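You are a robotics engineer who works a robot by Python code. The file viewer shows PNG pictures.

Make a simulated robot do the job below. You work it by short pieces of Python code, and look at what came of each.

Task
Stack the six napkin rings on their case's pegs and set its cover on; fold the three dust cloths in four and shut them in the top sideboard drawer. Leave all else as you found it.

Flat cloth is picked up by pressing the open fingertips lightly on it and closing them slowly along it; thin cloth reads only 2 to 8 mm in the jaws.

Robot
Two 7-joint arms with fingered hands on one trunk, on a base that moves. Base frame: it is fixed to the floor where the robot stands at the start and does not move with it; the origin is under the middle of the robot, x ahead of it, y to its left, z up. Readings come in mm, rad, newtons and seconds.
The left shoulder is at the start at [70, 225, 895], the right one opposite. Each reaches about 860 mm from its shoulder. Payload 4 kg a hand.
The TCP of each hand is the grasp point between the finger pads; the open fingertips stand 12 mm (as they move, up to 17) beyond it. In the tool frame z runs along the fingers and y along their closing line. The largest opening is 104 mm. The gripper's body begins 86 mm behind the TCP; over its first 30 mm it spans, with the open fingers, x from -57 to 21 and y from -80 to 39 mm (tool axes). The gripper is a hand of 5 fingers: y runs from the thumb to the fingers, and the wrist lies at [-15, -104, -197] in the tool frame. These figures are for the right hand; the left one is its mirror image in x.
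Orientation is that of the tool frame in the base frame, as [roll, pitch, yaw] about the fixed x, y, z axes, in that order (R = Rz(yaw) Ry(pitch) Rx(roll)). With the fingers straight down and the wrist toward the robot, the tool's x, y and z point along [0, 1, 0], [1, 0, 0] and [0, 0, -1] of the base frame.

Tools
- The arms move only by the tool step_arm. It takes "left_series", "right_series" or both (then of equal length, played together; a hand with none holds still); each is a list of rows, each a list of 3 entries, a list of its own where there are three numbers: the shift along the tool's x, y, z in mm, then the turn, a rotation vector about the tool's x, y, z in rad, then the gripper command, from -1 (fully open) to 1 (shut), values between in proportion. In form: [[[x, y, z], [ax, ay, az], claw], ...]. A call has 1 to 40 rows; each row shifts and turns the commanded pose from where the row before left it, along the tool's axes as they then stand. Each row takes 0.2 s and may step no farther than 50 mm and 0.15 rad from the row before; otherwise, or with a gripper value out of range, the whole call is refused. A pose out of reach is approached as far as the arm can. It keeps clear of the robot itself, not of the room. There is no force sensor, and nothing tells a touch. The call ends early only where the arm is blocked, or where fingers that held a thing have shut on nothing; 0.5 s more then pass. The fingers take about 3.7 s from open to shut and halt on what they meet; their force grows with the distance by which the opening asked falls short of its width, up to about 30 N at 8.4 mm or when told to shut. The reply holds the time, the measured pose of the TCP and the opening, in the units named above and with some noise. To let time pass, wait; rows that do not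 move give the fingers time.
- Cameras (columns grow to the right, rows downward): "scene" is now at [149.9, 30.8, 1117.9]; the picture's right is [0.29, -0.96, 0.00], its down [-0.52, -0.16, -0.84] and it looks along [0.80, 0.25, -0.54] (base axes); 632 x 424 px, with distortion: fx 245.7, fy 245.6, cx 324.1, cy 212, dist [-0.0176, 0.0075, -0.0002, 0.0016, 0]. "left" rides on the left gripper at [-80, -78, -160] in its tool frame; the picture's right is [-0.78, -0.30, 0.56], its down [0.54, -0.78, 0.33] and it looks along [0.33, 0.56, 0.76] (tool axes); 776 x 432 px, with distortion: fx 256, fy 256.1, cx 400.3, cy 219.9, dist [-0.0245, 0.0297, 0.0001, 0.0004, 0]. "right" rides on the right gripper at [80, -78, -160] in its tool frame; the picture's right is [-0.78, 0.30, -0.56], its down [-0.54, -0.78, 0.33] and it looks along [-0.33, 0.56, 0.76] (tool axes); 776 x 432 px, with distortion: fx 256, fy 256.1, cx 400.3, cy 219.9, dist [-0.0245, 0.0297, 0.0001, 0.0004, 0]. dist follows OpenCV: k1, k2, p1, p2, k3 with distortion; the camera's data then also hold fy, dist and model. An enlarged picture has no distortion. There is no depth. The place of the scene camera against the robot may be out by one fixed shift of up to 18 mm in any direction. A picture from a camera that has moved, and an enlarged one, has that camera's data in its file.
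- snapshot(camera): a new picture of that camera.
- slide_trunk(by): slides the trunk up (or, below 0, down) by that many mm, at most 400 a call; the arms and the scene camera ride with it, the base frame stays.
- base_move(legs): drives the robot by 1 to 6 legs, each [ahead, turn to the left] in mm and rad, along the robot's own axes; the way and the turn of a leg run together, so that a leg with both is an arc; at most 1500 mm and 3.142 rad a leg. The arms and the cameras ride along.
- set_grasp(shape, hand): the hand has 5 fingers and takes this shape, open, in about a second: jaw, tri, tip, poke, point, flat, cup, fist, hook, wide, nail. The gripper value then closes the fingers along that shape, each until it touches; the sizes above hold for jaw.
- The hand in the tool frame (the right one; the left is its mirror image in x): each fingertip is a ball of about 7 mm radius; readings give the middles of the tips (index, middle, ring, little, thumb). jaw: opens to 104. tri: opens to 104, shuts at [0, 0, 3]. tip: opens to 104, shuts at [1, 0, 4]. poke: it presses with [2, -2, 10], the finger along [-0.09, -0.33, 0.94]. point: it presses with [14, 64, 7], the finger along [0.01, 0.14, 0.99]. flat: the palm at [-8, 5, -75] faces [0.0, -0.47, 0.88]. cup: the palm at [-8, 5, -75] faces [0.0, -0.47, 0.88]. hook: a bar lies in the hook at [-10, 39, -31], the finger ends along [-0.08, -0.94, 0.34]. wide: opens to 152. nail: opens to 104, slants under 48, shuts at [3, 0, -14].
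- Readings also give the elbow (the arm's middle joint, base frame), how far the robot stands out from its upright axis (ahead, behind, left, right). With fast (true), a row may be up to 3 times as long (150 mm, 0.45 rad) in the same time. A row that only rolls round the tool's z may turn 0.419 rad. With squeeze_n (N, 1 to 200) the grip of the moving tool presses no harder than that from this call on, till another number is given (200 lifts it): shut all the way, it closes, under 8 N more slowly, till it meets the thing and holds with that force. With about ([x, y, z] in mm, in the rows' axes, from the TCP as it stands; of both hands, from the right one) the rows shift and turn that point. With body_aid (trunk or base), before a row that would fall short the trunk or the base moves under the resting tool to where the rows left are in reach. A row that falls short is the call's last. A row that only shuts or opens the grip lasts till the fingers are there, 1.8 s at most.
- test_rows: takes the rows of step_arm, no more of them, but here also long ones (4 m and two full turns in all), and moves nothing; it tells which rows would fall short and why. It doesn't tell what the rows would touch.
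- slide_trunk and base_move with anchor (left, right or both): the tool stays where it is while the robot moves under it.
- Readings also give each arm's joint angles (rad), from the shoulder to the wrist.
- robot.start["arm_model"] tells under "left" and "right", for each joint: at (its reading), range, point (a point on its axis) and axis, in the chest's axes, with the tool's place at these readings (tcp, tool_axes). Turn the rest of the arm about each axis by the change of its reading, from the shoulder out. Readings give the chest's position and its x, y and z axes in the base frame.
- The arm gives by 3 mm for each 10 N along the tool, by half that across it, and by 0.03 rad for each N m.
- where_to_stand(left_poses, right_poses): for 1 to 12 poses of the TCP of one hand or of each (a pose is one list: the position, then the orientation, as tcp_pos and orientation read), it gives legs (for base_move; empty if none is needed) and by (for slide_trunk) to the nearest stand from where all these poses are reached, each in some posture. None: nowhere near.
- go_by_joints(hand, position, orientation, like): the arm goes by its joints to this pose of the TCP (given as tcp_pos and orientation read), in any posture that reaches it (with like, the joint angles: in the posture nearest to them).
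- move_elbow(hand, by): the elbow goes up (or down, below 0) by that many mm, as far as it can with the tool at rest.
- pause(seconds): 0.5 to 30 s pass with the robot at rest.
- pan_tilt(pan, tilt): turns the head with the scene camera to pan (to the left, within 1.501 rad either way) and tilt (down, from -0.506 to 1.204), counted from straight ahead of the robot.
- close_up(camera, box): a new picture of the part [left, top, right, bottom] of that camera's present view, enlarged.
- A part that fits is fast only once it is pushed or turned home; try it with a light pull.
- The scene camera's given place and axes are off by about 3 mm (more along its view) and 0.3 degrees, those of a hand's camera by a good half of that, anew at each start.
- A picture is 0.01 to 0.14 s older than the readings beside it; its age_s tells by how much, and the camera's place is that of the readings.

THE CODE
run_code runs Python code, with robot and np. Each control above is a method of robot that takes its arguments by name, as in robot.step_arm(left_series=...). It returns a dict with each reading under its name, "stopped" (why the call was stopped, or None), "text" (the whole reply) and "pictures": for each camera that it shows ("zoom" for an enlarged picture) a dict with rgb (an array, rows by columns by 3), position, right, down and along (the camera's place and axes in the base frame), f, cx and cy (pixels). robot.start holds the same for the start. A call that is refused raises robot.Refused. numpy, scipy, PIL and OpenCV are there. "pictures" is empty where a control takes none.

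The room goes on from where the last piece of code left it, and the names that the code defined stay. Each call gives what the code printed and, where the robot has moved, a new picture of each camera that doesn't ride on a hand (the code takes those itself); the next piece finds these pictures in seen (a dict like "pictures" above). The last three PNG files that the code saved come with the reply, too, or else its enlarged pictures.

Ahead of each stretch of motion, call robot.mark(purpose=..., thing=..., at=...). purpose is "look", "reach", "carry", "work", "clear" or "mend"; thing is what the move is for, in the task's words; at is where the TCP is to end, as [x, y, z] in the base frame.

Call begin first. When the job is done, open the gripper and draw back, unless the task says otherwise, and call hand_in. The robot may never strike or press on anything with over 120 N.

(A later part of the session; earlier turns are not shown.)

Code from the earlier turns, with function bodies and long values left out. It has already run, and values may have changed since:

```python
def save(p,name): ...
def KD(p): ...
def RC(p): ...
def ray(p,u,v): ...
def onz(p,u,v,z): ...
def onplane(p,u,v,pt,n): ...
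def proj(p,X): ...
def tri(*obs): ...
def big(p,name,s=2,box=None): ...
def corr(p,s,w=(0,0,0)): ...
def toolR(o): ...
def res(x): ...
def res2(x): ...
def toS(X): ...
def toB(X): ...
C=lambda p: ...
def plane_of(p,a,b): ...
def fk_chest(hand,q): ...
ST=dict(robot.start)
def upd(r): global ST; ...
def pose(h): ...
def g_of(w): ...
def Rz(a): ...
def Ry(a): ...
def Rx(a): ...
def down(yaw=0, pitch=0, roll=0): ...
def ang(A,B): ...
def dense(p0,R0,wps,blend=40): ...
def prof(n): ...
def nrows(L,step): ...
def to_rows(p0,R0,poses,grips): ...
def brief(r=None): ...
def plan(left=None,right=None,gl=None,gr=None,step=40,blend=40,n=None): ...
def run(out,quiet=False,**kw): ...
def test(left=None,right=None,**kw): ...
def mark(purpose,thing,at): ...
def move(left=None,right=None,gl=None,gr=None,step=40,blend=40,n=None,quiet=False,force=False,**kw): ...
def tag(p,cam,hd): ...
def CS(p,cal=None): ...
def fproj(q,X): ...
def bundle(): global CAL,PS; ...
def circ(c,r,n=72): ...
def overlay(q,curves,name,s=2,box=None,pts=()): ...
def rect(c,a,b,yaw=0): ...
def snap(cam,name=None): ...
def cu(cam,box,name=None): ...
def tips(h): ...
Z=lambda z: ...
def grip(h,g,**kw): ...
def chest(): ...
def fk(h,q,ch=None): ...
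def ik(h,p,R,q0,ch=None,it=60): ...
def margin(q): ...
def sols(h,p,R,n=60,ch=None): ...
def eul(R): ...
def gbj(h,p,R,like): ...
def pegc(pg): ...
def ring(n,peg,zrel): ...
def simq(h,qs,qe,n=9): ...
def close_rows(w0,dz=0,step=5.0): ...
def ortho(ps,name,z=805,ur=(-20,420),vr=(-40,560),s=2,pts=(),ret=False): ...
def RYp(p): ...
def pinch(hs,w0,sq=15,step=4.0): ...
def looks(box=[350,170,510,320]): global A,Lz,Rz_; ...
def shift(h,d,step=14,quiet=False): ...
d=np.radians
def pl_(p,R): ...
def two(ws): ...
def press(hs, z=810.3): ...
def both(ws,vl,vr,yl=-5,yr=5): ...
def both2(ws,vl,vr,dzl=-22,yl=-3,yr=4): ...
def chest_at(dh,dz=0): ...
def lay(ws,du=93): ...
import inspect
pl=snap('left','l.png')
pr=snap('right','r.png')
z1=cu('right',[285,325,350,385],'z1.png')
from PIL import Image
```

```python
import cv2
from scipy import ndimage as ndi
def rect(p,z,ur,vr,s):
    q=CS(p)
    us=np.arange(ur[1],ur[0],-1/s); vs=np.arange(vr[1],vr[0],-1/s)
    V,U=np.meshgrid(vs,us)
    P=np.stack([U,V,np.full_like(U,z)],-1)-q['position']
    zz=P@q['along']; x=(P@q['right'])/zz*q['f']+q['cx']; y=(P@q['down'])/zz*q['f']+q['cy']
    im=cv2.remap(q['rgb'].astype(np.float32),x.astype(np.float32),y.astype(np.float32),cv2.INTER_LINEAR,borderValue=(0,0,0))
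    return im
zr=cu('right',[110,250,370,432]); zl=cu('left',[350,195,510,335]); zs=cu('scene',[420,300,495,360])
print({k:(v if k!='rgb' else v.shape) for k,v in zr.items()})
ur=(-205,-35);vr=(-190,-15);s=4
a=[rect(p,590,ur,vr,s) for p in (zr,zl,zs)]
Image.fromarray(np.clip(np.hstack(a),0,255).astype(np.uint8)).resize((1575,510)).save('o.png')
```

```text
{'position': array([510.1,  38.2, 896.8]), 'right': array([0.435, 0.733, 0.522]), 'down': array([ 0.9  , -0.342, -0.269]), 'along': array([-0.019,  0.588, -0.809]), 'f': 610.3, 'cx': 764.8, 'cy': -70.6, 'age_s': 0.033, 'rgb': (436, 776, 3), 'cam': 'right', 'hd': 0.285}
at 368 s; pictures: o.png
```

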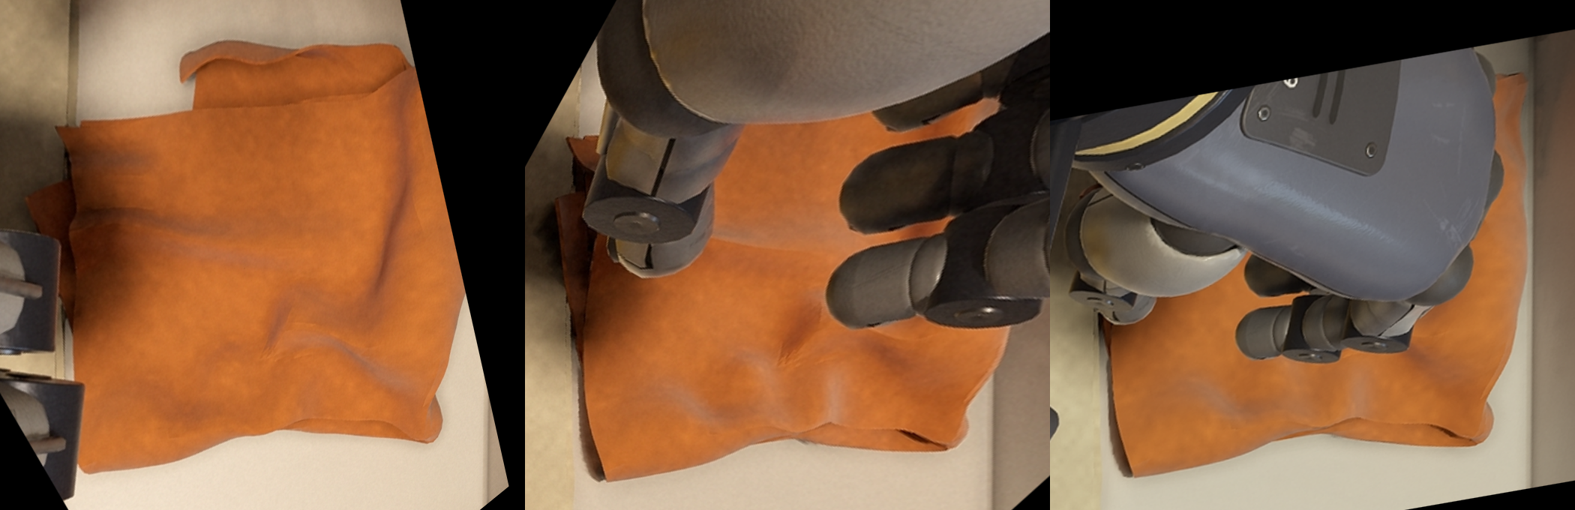

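```python
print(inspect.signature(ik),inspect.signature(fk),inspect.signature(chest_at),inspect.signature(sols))
print([k for k in ST.keys()])
pL,RL=pose('left');pR,RR=pose('right')
Lp=[([-165,60,800],down(d(-85),0)),([-110,220,860],down(d(-65),d(5))),([-50,330,880],down(d(-50),d(10)))]
Rp=[([-88,10,745],down(d(75),0)),([-110,80,725],down(d(40),0)),([-124,128,660],down(d(12),d(0.8)))]
r=test(left=Lp,right=Rp,step=35)
print(r if isinstance(r,str) else r)
```

```text
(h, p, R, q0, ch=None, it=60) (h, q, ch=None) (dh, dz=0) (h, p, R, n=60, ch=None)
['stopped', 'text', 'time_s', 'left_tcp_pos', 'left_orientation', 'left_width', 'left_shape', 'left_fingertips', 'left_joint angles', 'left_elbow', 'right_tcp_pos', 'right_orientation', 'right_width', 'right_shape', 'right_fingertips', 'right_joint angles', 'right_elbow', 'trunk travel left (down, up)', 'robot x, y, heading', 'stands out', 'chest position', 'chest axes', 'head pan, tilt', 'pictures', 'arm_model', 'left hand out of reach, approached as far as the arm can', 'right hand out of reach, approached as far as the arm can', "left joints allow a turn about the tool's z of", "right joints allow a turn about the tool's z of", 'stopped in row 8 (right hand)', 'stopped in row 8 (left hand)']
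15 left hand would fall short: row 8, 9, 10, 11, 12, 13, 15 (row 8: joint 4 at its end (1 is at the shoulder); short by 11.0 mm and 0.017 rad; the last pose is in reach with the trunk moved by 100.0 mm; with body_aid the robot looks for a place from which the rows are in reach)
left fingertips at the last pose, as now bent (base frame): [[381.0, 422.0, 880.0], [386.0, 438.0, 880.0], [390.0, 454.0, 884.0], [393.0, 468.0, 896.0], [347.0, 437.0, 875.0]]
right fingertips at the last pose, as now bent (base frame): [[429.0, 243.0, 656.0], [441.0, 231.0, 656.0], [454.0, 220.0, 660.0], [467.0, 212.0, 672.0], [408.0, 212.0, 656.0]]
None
at 368 s; pictures: scene
```

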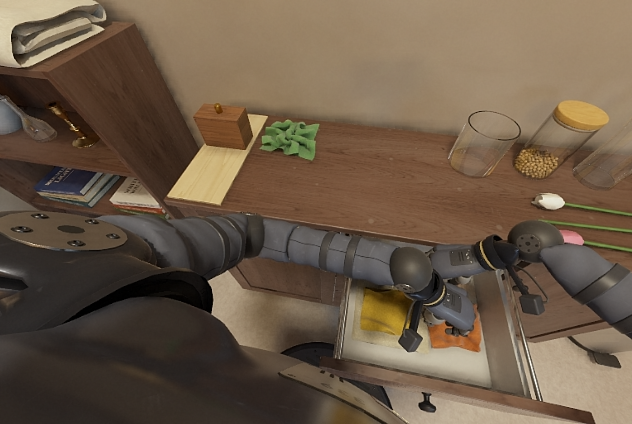

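```python
print(ST['chest position'],toS(np.array(ST['chest position'])), ST['trunk travel left (down, up)'])
Lp=[([-160,30,810],down(d(-90),0)),([-60,110,865],down(d(-80),d(0))),([40,230,875],down(d(-60),d(0))),([100,330,875],down(d(-40),d(0)))]
Rp=[([-84,-5,740],down(d(85),0)),([-92,20,735],down(d(65),0)),([-112,85,715],down(d(35),0)),([-124,128,660],down(d(12),d(0.8)))]
r=test(left=Lp,right=Rp,step=35)
```

```text
[102.3, 116.5, 1129.9] [-446.375  223.591 1129.9  ] [-625.0, 315.0]
16 every row is in reach
left fingertips at the last pose, as now bent (base frame): [[505.0, 511.0, 871.0], [507.0, 528.0, 871.0], [509.0, 545.0, 875.0], [511.0, 559.0, 887.0], [469.0, 520.0, 873.0]]
right fingertips at the last pose, as now bent (base frame): [[429.0, 243.0, 656.0], [441.0, 231.0, 656.0], [455.0, 221.0, 660.0], [467.0, 212.0, 672.0], [408.0, 212.0, 656.0]]
at 368 s; pictures: scene
```

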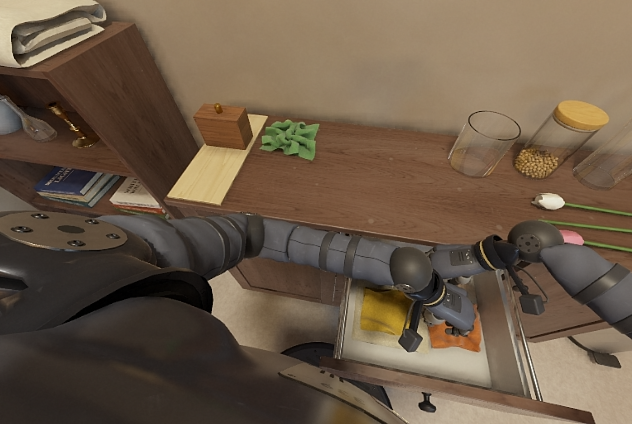

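```python
Lp=[([-165,55,800],down(d(-90),0)),([-65,140,860],down(d(-80),d(0))),([40,240,875],down(d(-60),d(0))),([100,330,875],down(d(-40),d(0)))]
Rp=[([-82,-8,732],down(d(88),0)),([-90,15,728],down(d(68),0)),([-110,80,708],down(d(35),0)),([-124,128,650],down(d(12),d(0.8)))]
mark('mend','yellow dust cloth',[-124,131,596])
move(left=Lp,right=Rp,gr=g_of(44),gl=g_of(44),step=35)
pr=snap('right','r.png')
z1=cu('right',[230,200,480,400],'z1.png')
ortho([pr],'o.png',z=594,ur=(-220,-20),vr=(-20,190),s=4,pts=[(-96,131),(-152,131)])
```

```text
left [100.6 328.4 875.4] z [-0.007  0.006 -1.   ] y [ 0.763 -0.646 -0.009] w 43.3 q [0.59, 1.187, -0.625, 2.138, 1.047, -1.15, 0.428] elb [-126.  670. 1027.]
right [-122.7  128.6  649.7] z [ 0.019  0.006 -1.   ] y [0.979 0.204 0.02 ] w 43.3 q [0.314, 0.456, -1.293, 2.002, -0.066, -1.182, 0.874] elb [-401. -165.  842.]
t 372.5 base [-446.4  226.1] -0.331 chest z 1129.9 stopped None
["left joints allow a turn about the tool's z of: [3.491, -2.269]", "right joints allow a turn about the tool's z of: [1.396, -4.363]"]
at 373 s; pictures: scene, r.png, z1.png, o.png
```

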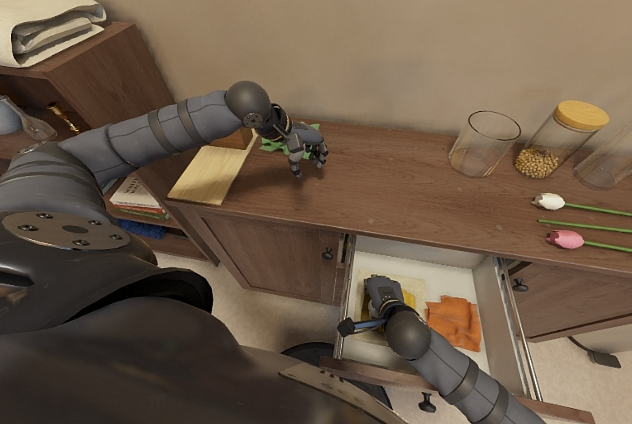

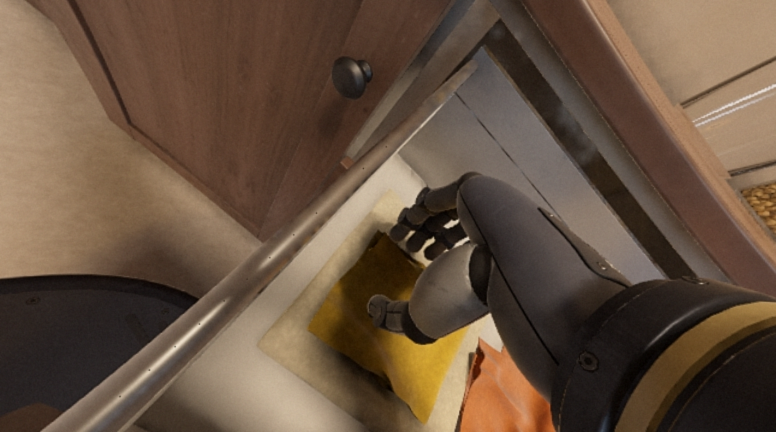

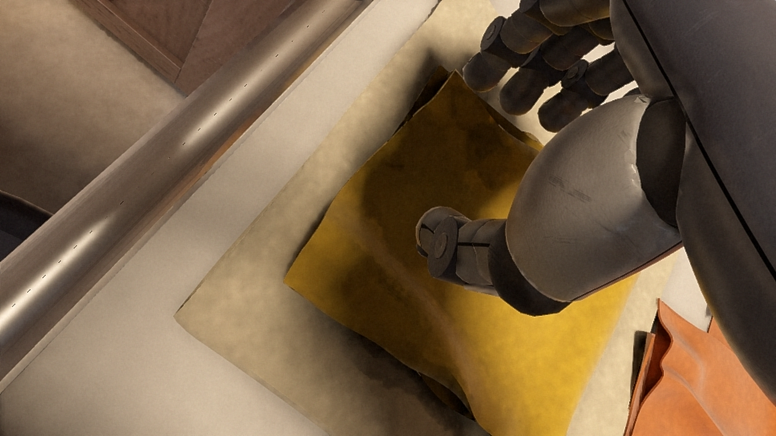

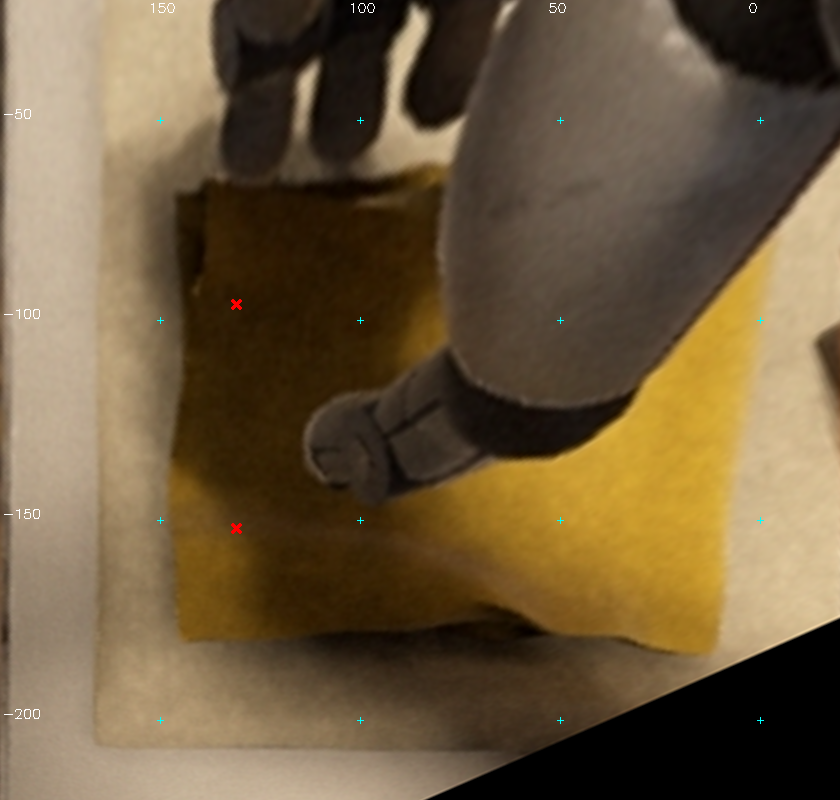

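```python
z1=cu('right',[300,310,440,420],'z1.png')
z2=cu('right',[440,325,540,432],'z2.png')
z3=cu('scene',[415,285,495,360],'z3.png')
for n in ('z1',):
    im=np.asarray(Image.open(n+'.png')).astype(float)
    Image.fromarray(np.clip(255*(im/255)**0.6,0,255).astype(np.uint8)).save(n+'.png')
print(fk('right',ST['right_joint angles']))
S_=sols('right',np.array([-124,131,596.]),down(d(12),d(0.8)))
print(type(S_),len(S_)); print(S_[:3])
```

```text
(array([-123.163,  127.954,  649.433]), array([[-0.204,  0.979,  0.016],
       [ 0.979,  0.204,  0.005],
       [ 0.002,  0.017, -1.   ]]), array([[-430.59 ,   54.426, 1130.009],
       [-453.455,  -11.736, 1129.989],
       [-441.664,  -61.928, 1045.442],
       [-401.21 , -165.184,  841.859],
       [-339.787,  -85.546,  830.469],
       [-225.544,   91.067,  844.822],
       [-192.443,   98.02 ,  801.476]]), array([[-0.325, -0.946, -0.   ],
       [-0.899,  0.31 , -0.309],
       [ 0.119, -0.507, -0.854],
       [ 0.749, -0.518,  0.412],
       [ 0.542,  0.838,  0.068],
       [ 0.723, -0.506,  0.471],
       [ 0.602,  0.127, -0.788]]))
<class 'list'> 10
[array([-0.476, -0.401, -0.234,  1.834, -0.114, -0.849, -0.59 ]), array([-0.476, -0.401, -0.234,  1.834, -0.114, -0.849, -0.59 ]), array([-0.476, -0.401, -0.234,  1.834, -0.114, -0.849, -0.59 ])]
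at 373 s; pictures: z2.png, z3.png, z1.png
```

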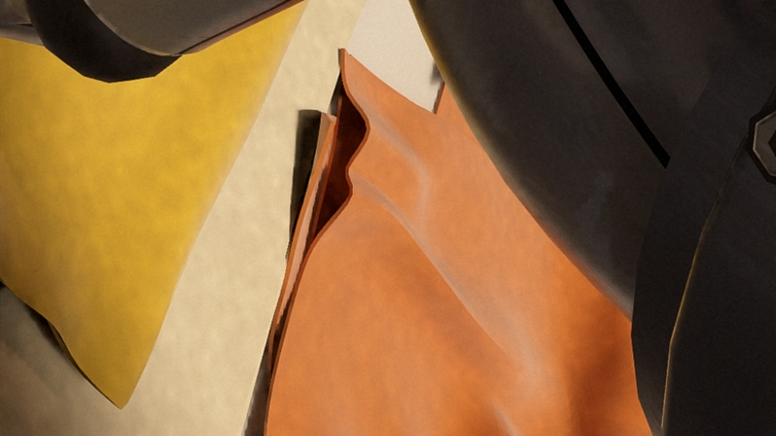

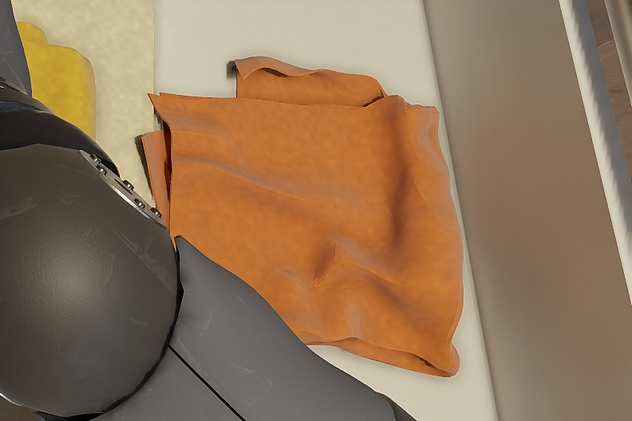

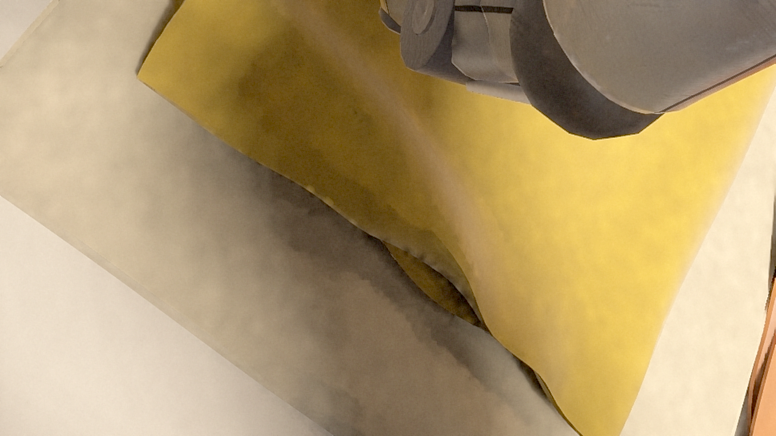

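```python
r=robot.move_elbow(hand='right',by=110); upd(r); brief()
def clear_panel(h):
    p,R,pts,ax=fk(h,ST[h+'_joint angles'])
    e,w=pts[3],pts[5]
    best=1e9
    for t in np.linspace(0,1,41):
        q=w+(e-w)*t
        du=max(-295-q[0],q[0]+274,0); dv=max(abs(q[1])-230,0); dz=max(q[2]-770,0)
        best=min(best,np.sqrt(du*du+dv*dv+dz*dz))
    return round(best,1),w.round(0),e.round(0)
print(clear_panel('right'))
```

```text
left [100.5 328.4 875.5] z [-0.007  0.006 -1.   ] y [ 0.763 -0.646 -0.009] w 43.3 q [0.588, 1.187, -0.627, 2.138, 1.045, -1.148, 0.428] elb [-126.  670. 1028.]
right [-123.1  128.9  649.4] z [ 0.019  0.006 -1.   ] y [0.979 0.204 0.02 ] w 43.3 q [0.995, 0.391, -2.042, 2.0, 0.049, -1.185, 1.592] elb [-247. -199.  953.]
t 374.2 base [-446.4  226.1] -0.331 chest z 1130.8 stopped None
(np.float64(89.2), array([-226.,   92.,  845.]), array([-247., -199.,  953.]))
at 374 s; pictures: scene
```

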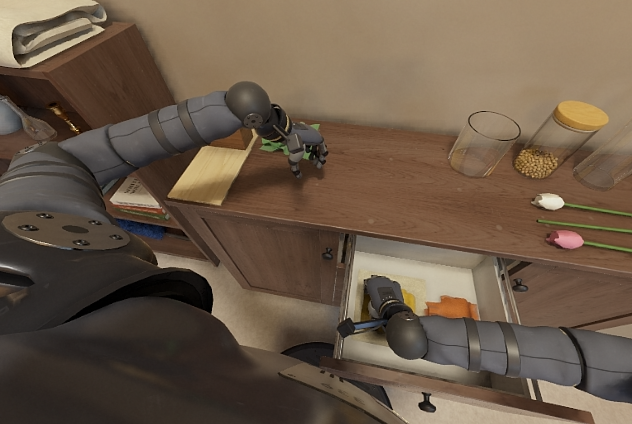

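```python
Ry=down(d(12),d(0.8))
move(right=[([-124,125,612],Ry)],step=20)
print(clear_panel('right'))
if clear_panel('right')[0]>55:
    move(right=[([-124,125,596.5],Ry)],step=8)
print(clear_panel('right')); print(tips('right'))
pr=snap('right','r.png')
z1=cu('right',[230,200,480,400],'z1.png')
```

```text
left [100.6 328.4 875.6] z [-0.007  0.006 -1.   ] y [ 0.763 -0.646 -0.009] w 43.3 q [0.59, 1.187, -0.625, 2.138, 1.049, -1.152, 0.428] elb [-125.  671. 1027.]
right [-124.   124.5  612.4] z [ 0.017  0.006 -1.   ] y [0.977 0.213 0.018] w 43.3 q [0.946, 0.382, -2.073, 1.897, -0.014, -1.107, 1.62] elb [-254. -194.  939.]
t 375.1 base [-446.4  226.1] -0.331 chest z 1129.4 stopped None
["right joints allow a turn about the tool's z of: [1.92, -3.316]"]
(np.float64(60.9), array([-226.,   87.,  808.]), array([-254., -193.,  939.]))
left [100.6 328.4 875.5] z [-0.007  0.006 -1.   ] y [ 0.763 -0.646 -0.009] w 43.3 q [0.59, 1.187, -0.625, 2.138, 1.049, -1.152, 0.428] elb [-125.  671. 1027.]
right [-123.8  124.6  596.5] z [ 0.013 -0.001 -1.   ] y [0.979 0.204 0.013] w 43.3 q [0.915, 0.37, -2.072, 1.843, -0.03, -1.087, 1.625] elb [-257. -188.  930.]
t 375.9 base [-446.4  226.1] -0.331 chest z 1129.4 stopped None
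["right joints allow a turn about the tool's z of: [2.094, -3.316]"]
(np.float64(53.3), array([-226.,   88.,  792.]), array([-257., -188.,  930.]))
[[ -96.727  136.878  592.64 ]
 [ -93.455  120.196  593.105]
 [ -88.851  103.295  596.789]
 [ -84.751   88.775  608.963]
 [-152.652  118.465  592.829]]
at 376 s; pictures: scene, r.png, z1.png
```

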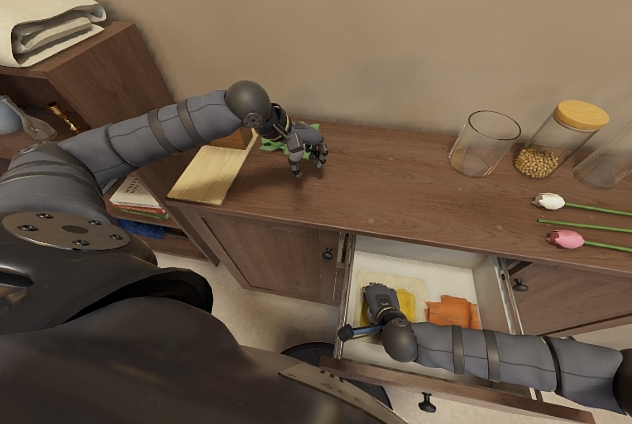

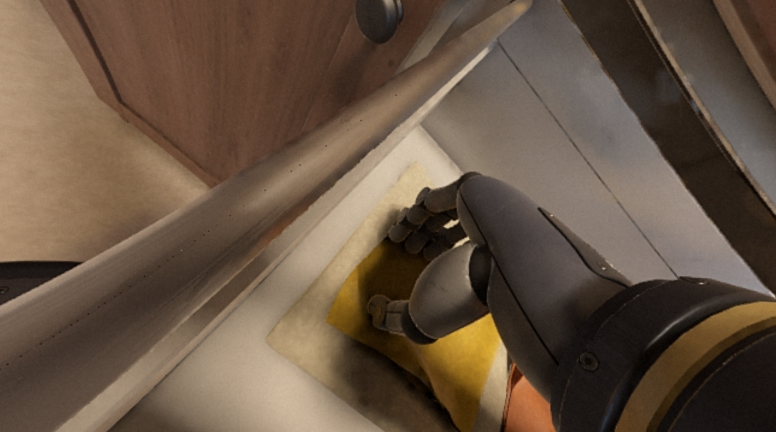

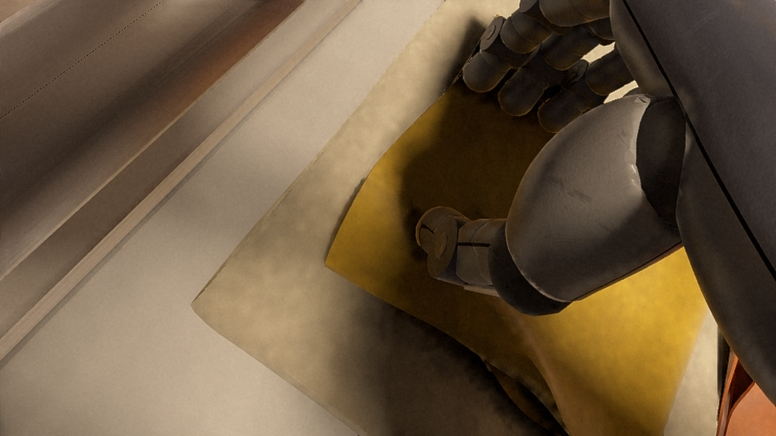

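```python
zs=cu('scene',[345,280,425,355],'zs.png')
move(right=[([-124,125,593.5],Ry)],step=8)
print(tips('right'))
z1b=cu('right',[230,200,480,400],'z1.png')
```

```text
left [100.6 328.4 875.4] z [-0.007  0.006 -1.   ] y [ 0.763 -0.646 -0.009] w 43.3 q [0.59, 1.187, -0.625, 2.138, 1.049, -1.152, 0.428] elb [-125.  671. 1027.]
right [-123.8  125.7  593.4] z [ 0.013 -0.    -1.   ] y [0.979 0.202 0.013] w 43.3 q [0.908, 0.365, -2.07, 1.833, -0.033, -1.084, 1.625] elb [-258. -186.  928.]
t 376.5 base [-446.4  226.1] -0.331 chest z 1129.4 stopped None
["right joints allow a turn about the tool's z of: [2.094, -3.316]"]
[[ -96.673  137.909  589.546]
 [ -93.434  121.22   589.994]
 [ -88.863  104.306  593.661]
 [ -84.789   89.766  605.82 ]
 [-152.634  119.608  589.729]]
at 377 s; pictures: scene, zs.png, z1.png
```

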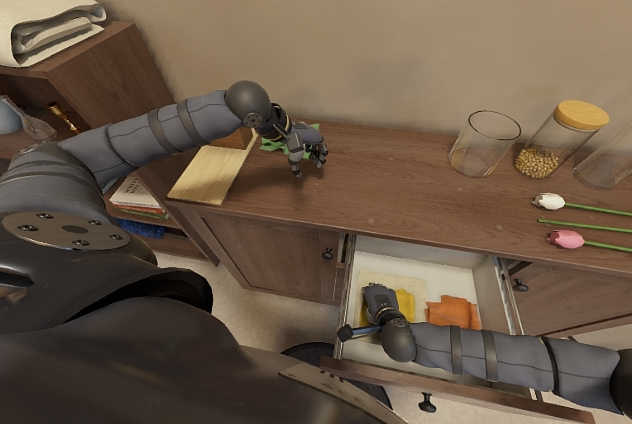

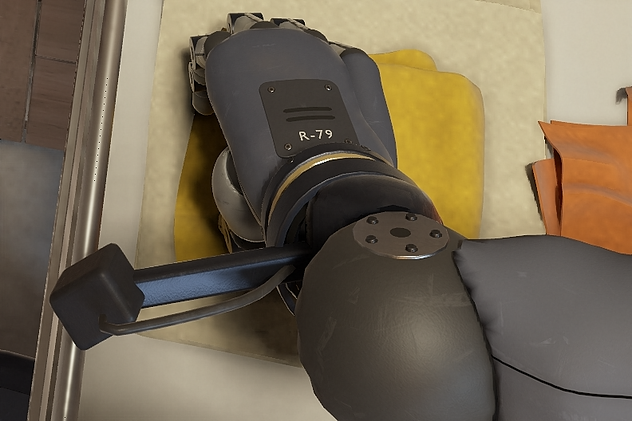

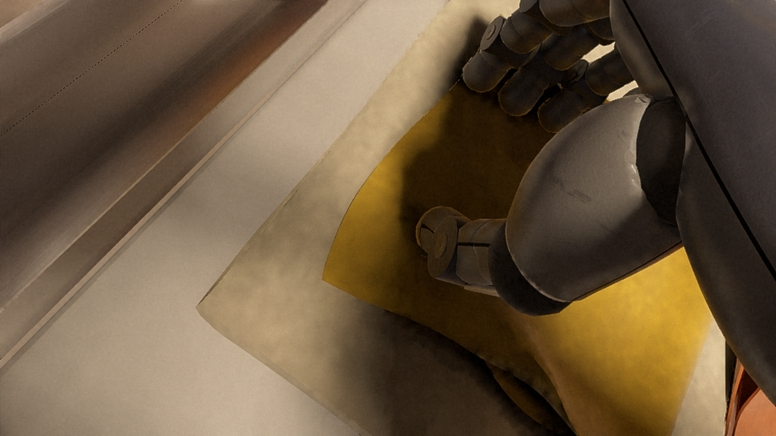

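```python
za=cu('scene',[350,325,380,350],'za.png')
zb=cu('right',[250,315,310,360],'zb.png')
for n in ('za','zb'):
    im=np.asarray(Image.open(n+'.png')).astype(float)
    im=(im-im.mean())*2.5+128
    Image.fromarray(np.clip(im,0,255).astype(np.uint8)).save(n+'.png')
```

```text
at 377 s; pictures: za.png, zb.png
```

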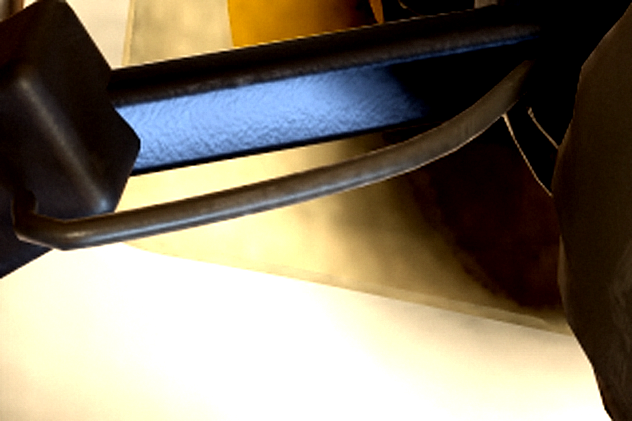

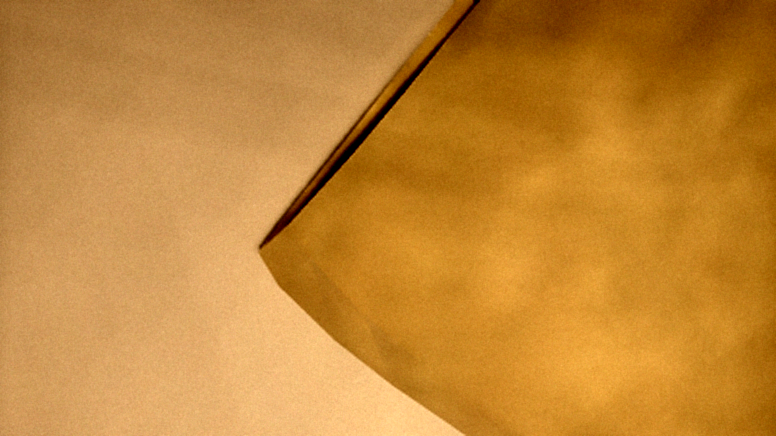

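```python
move(right=[([-124,125,590.5],Ry)],step=8)
print(tips('right')); print(clear_panel('right'))
```

```text
left [100.5 328.6 875.5] z [-0.005  0.004 -1.   ] y [ 0.763 -0.646 -0.007] w 43.3 q [0.59, 1.187, -0.625, 2.138, 1.049, -1.152, 0.428] elb [-126.  670. 1027.]
right [-124.2  125.2  592. ] z [ 0.011  0.008 -1.   ] y [0.977 0.211 0.013] w 44.5 q [0.908, 0.372, -2.072, 1.829, -0.038, -1.065, 1.623] elb [-259. -188.  929.]
t 377.3 base [-446.4  226.1] -0.331 chest z 1129.4 stopped None
["right joints allow a turn about the tool's z of: [2.094, -3.316]"]
[[ -97.137  137.693  588.198]
 [ -93.748  121.031  588.511]
 [ -89.018  104.131  592.037]
 [ -84.794   89.533  604.075]
 [-152.931  118.888  588.328]]
(np.float64(52.0), array([-225.,   87.,  788.]), array([-259., -188.,  929.]))
at 377 s; pictures: scene
```

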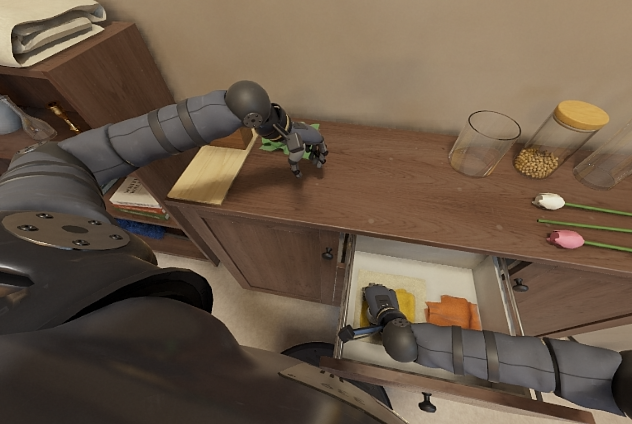

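```python
pinch(['right'],44,sq=15)
print(tips('right'), ST['right_fingertips'])
z1=cu('right',[230,200,480,400],'z1.png')
im=np.asarray(Image.open('z1.png')).astype(float)
Image.fromarray(np.clip(255*(im/255)**0.65,0,255).astype(np.uint8)).save('z1.png')
```

```text
right [-124.7  125.2  591.2] w 14.8 [[5.9, 11.9, 3.0], [-10.7, 12.1, 2.8], [-28.2, 10.8, 0.0], [-42.6, 13.7, -11.8], [2.0, -4.1, 0.0]]
[[-114.237  133.474  588.38 ]
 [-110.539  117.29   588.499]
 [-108.146   99.889  591.195]
 [-102.404   86.337  602.958]
 [-129.086  126.263  591.158]] [[5.9, 11.9, 3.0], [-10.7, 12.1, 2.8], [-28.2, 10.8, 0.0], [-42.6, 13.7, -11.8], [2.0, -4.1, 0.0]]
at 381 s; pictures: scene, z1.png
```

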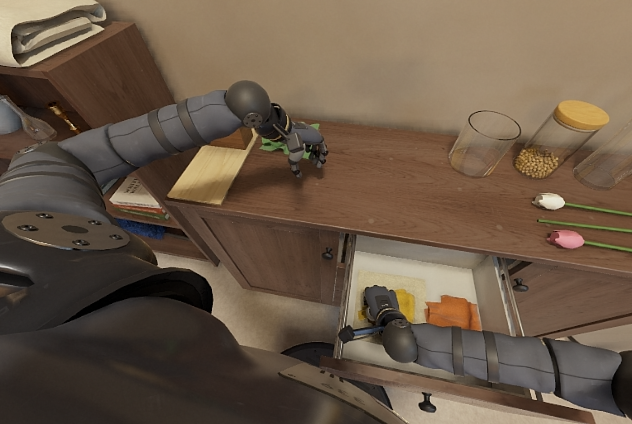

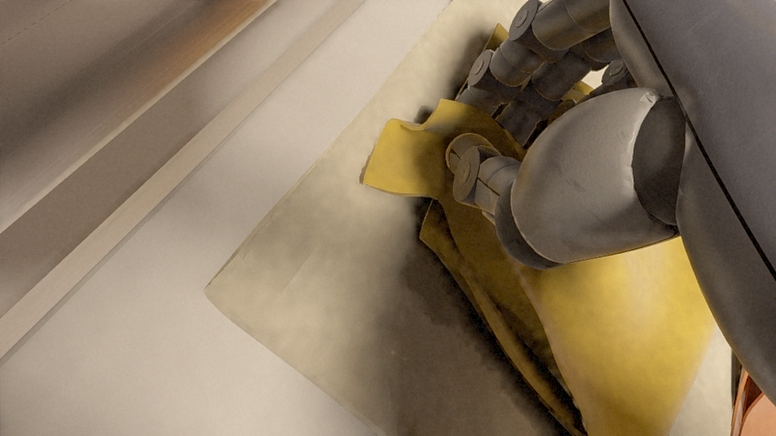

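```python
def gam(n,g=0.65):
    im=np.asarray(Image.open(n)).astype(float)
    Image.fromarray(np.clip(255*(im/255)**g,0,255).astype(np.uint8)).save(n)
z2=cu('right',[330,220,480,400],'z2.png'); gam('z2.png')
ortho([z2],'o.png',z=586,ur=(-220,-20),vr=(-20,190),s=4); gam('o.png')
z3=cu('right',[345,240,425,330],'z3.png'); gam('z3.png')
```

```text
at 381 s; pictures: z2.png, o.png, z3.png
```

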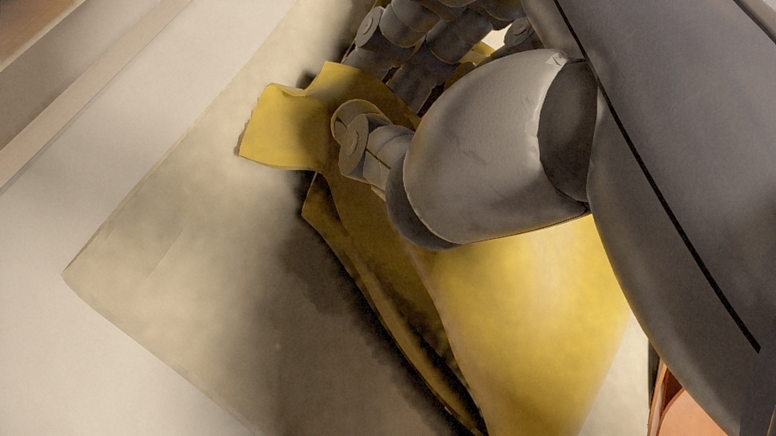

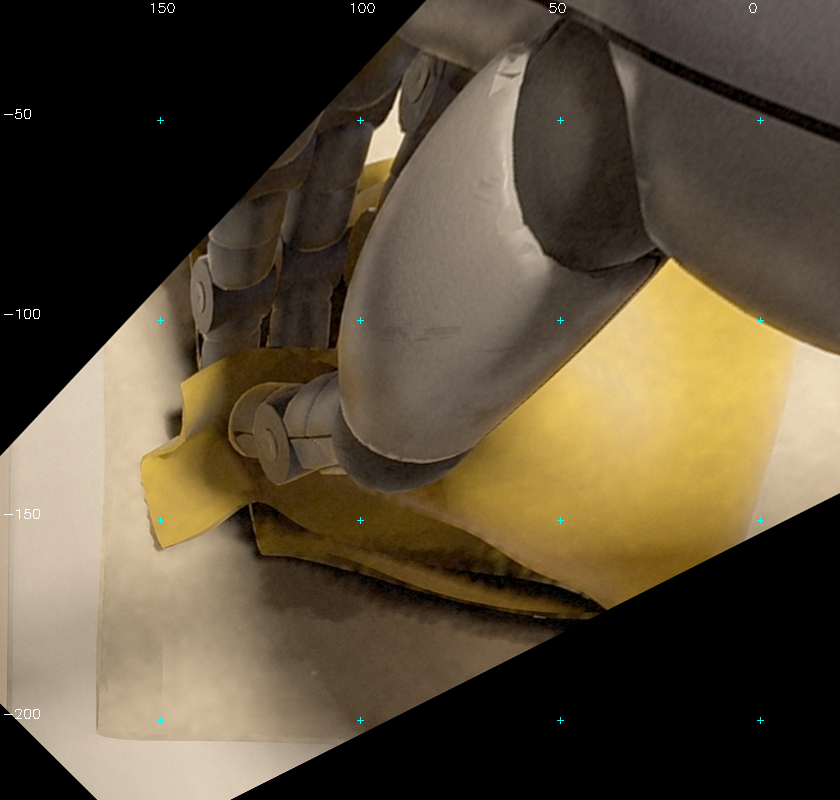

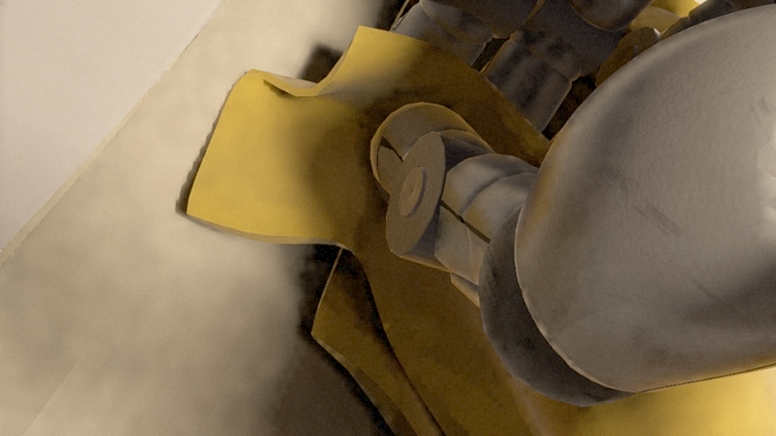

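```python
move(right=[([-124,112,628],Ry)],step=14)
z2=cu('right',[300,220,500,420],'z2.png'); gam('z2.png')
ortho([z2],'o.png',z=586,ur=(-220,-20),vr=(-20,190),s=4); gam('o.png')
zs=cu('scene',[345,270,435,355],'zs.png')
```

```text
left [100.6 328.4 875.4] z [-0.007  0.006 -1.   ] y [ 0.763 -0.646 -0.009] w 43.3 q [0.588, 1.187, -0.625, 2.138, 1.045, -1.15, 0.428] elb [-126.  670. 1028.]
right [-123.6  111.3  627.1] z [ 0.013 -0.001 -1.   ] y [0.977 0.211 0.013] w 11.8 q [0.979, 0.426, -2.066, 1.95, 0.012, -1.114, 1.595] elb [-257. -207.  951.]
t 382.3 base [-446.4  226.1] -0.331 chest z 1130.6 stopped None
["right joints allow a turn about the tool's z of: [1.396, -3.491]"]
at 382 s; pictures: scene, z2.png, o.png, zs.png
```

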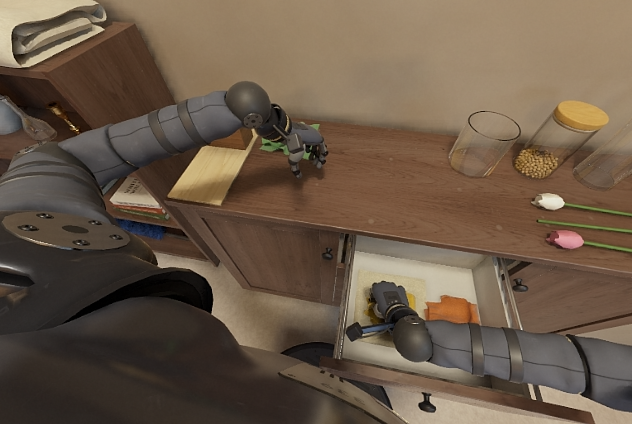

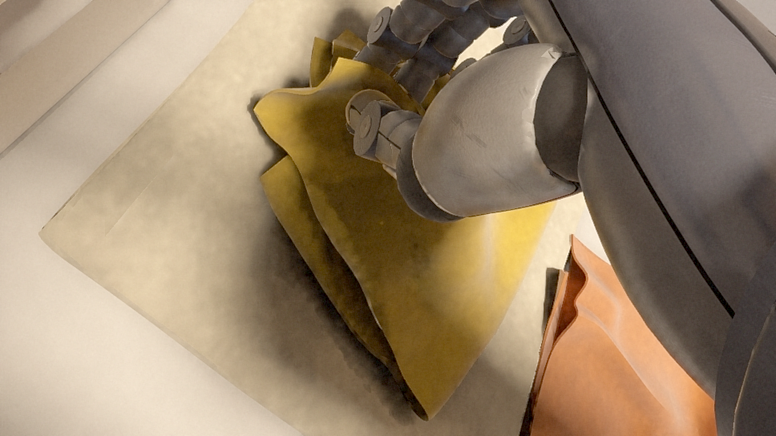

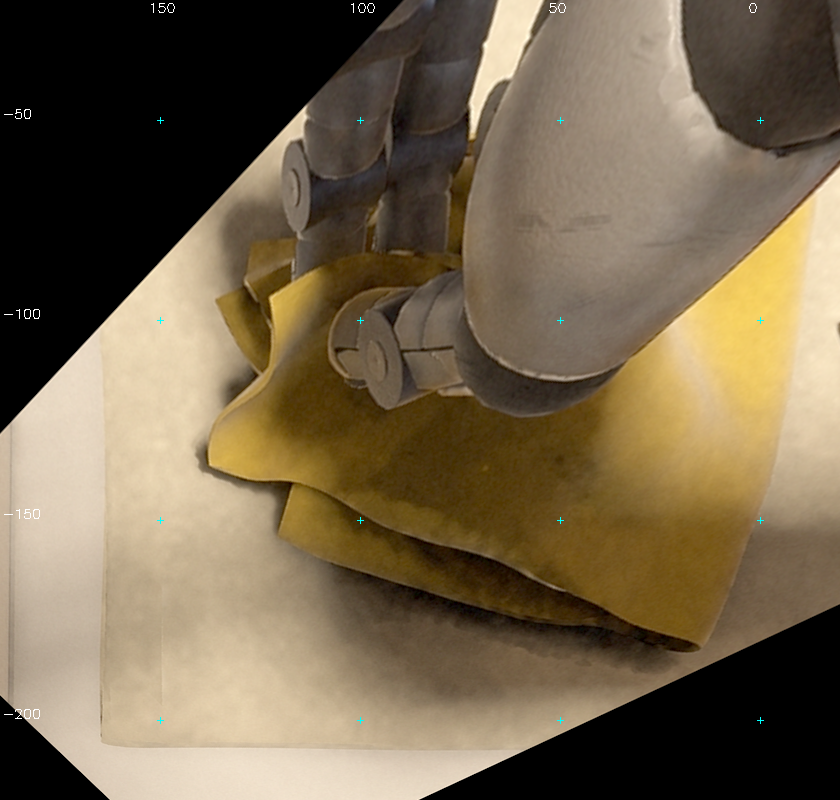

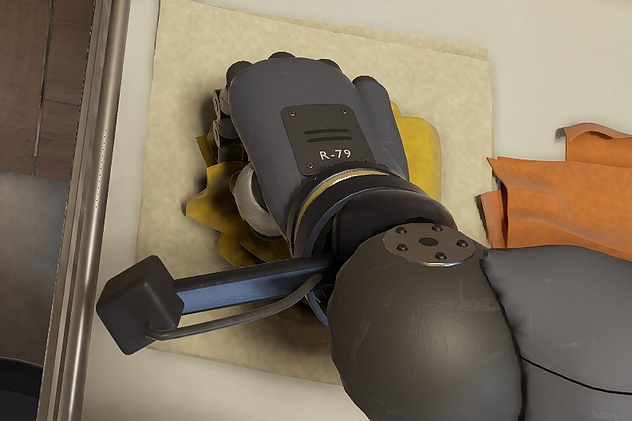

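```python
move(right=[([-124,75,680],Ry),([-124,20,708],Ry)],step=22)
pr=snap('right','r.png')
z2=cu('right',[250,200,500,400],'z2.png'); gam('z2.png')
zs=cu('scene',[345,270,435,355],'zs.png')
ortho([z2,zs],'o.png',z=586,ur=(-220,-20),vr=(-50,170),s=3.5); gam('o.png')
```

```text
left [100.6 328.4 875.4] z [-0.007  0.006 -1.   ] y [ 0.763 -0.646 -0.009] w 43.3 q [0.588, 1.187, -0.625, 2.138, 1.047, -1.15, 0.428] elb [-126.  670. 1027.]
right [-124.3   19.8  708.4] z [ 0.012  0.008 -1.   ] y [0.977 0.211 0.014] w 10.3 q [1.227, 0.754, -2.094, 2.22, 0.138, -0.997, 1.494] elb [-301. -289. 1036.]
t 384.4 base [-446.4  226.1] -0.331 chest z 1129.9 stopped None
["right joints allow a turn about the tool's z of: [1.745, -0.873]"]
at 385 s; pictures: scene, z2.png, zs.png, o.png
```

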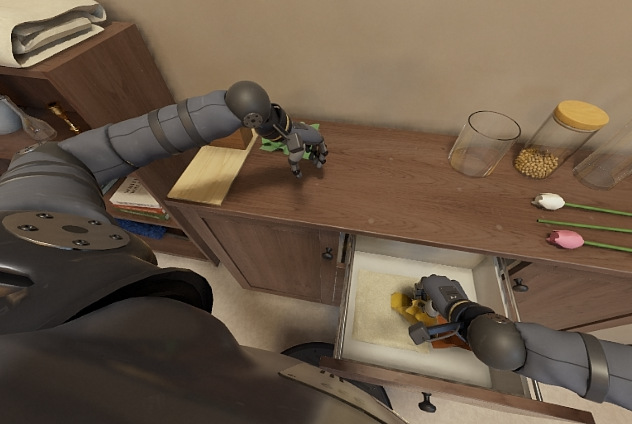

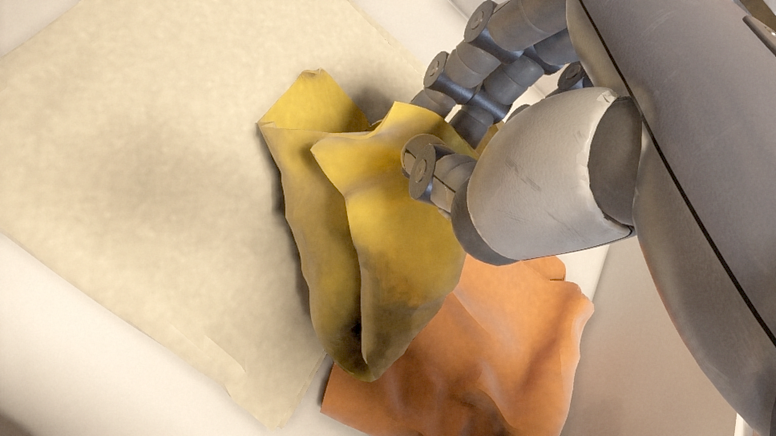

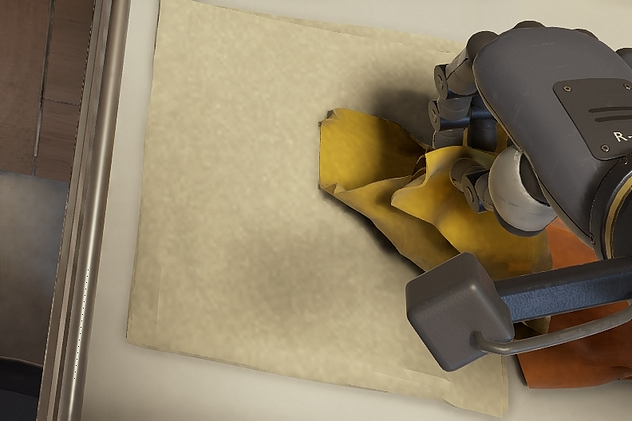

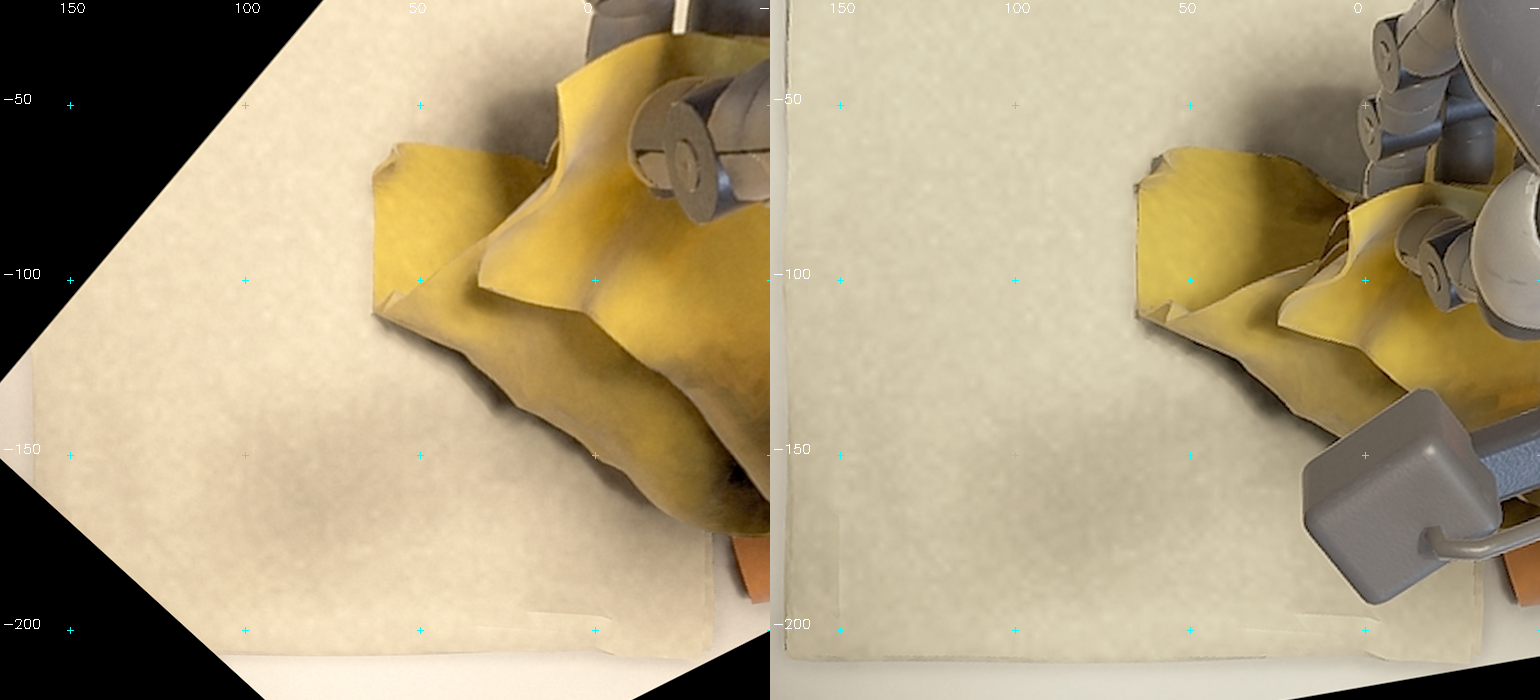

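```python
mark('mend','yellow dust cloth',[-115,135,880])
move(right=[([-122,50,770],down(d(12),d(-2))),([-115,135,880],down(d(10),d(-8)))],step=30)
robot.pause(seconds=0.5)
pr=snap('right','r.png')
z2=cu('right',[280,220,560,432],'z2.png'); gam('z2.png')
zs=cu('scene',[325,230,455,355],'zs.png')
```

```text
Traceback (most recent call last):
  File "code151", line 2, in <module>
    move(right=[([-122,50,770],down(d(12),d(-2))),([-115,135,880],down(d(10),d(-8)))],step=30)
                               ~~~~^^^^^^^^^^^^^
  File "code9", line 17, in down
    return Rz(yaw)@Rx(roll)@Ry(-pitch)@RD
                            ~~^^^^^^^^
TypeError: 'numpy.ndarray' object is not callable
at 385 s; pictures: none, as the robot has not moved
```

```python
R12=Ry.copy()
def Ry(a):
    c,s_=np.cos(a),np.sin(a)
    return np.array([[c,0,s_],[0,1,0],[-s_,0,c]])
print(np.abs(down(d(12),d(0.8))-R12).max())
assert np.abs(down(d(12),d(0.8))-R12).max()<1e-9
move(right=[([-122,50,770],down(d(12),d(-2))),([-115,135,880],down(d(10),d(-8)))],step=30)
pr=snap('right','r.png')
z2=cu('right',[280,220,560,432],'z2.png'); gam('z2.png')
zs=cu('scene',[325,230,455,355],'zs.png')
```

```text
1.1102230246251565e-16
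left [100.6 328.4 875.5] z [-0.007  0.006 -1.   ] y [ 0.763 -0.646 -0.009] w 43.3 q [0.59, 1.187, -0.625, 2.138, 1.047, -1.152, 0.428] elb [-126.  670. 1027.]
right [-114.9  136.3  879.5] z [-0.133 -0.028 -0.991] y [ 0.976  0.169 -0.136] w 8.7 q [1.571, 0.33, -1.726, 2.314, 0.951, -1.435, 1.552] elb [-181. -199. 1127.]
t 386.9 base [-446.4  226.1] -0.331 chest z 1129.6 stopped None
["right joints allow a turn about the tool's z of: [1.571, -4.189]"]
at 388 s; pictures: scene, r.png, z2.png, zs.png
```

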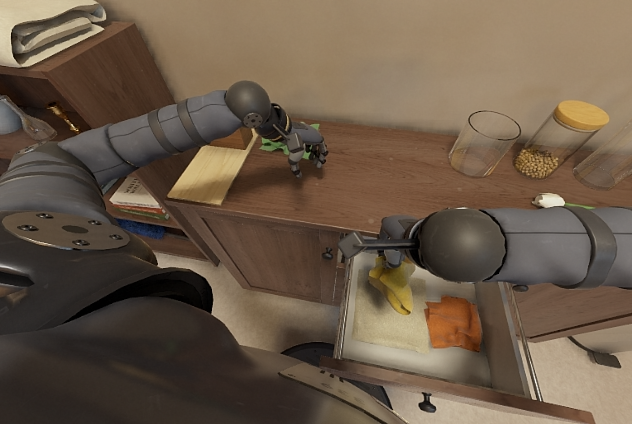

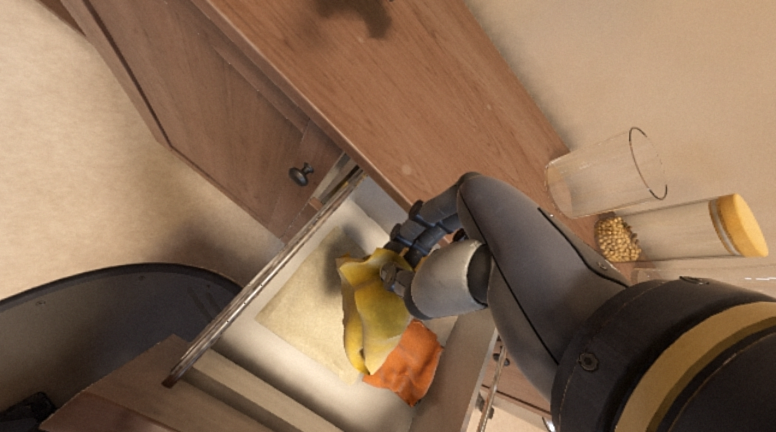

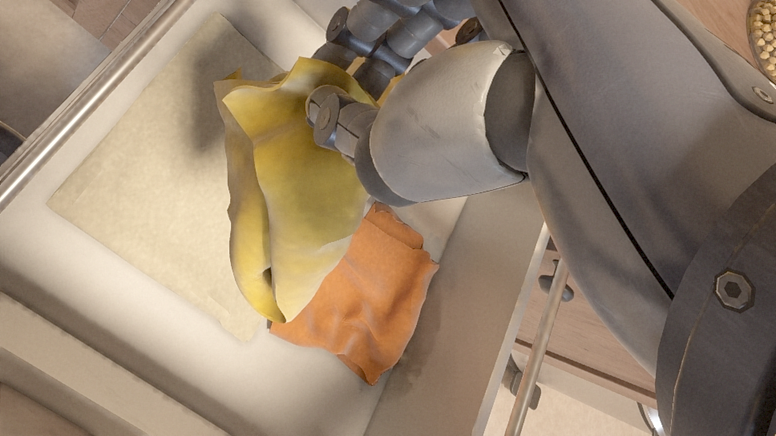

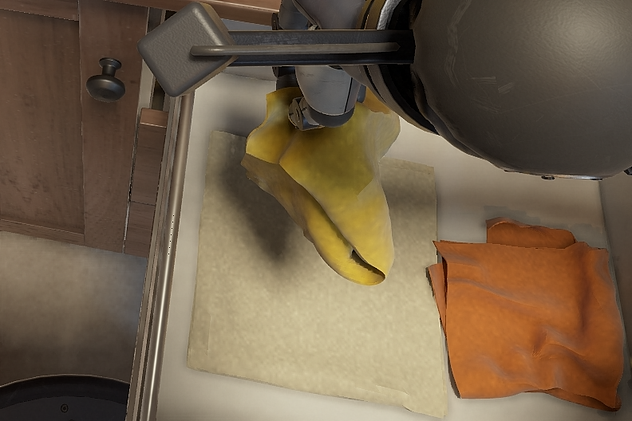

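```python
pl=snap('left','l.png')
z2=cu('right',[315,235,435,385],'z2.png'); gam('z2.png',0.8)
zs=cu('scene',[360,248,425,322],'zs.png')
```

```text
at 388 s; pictures: l.png, z2.png, zs.png
```

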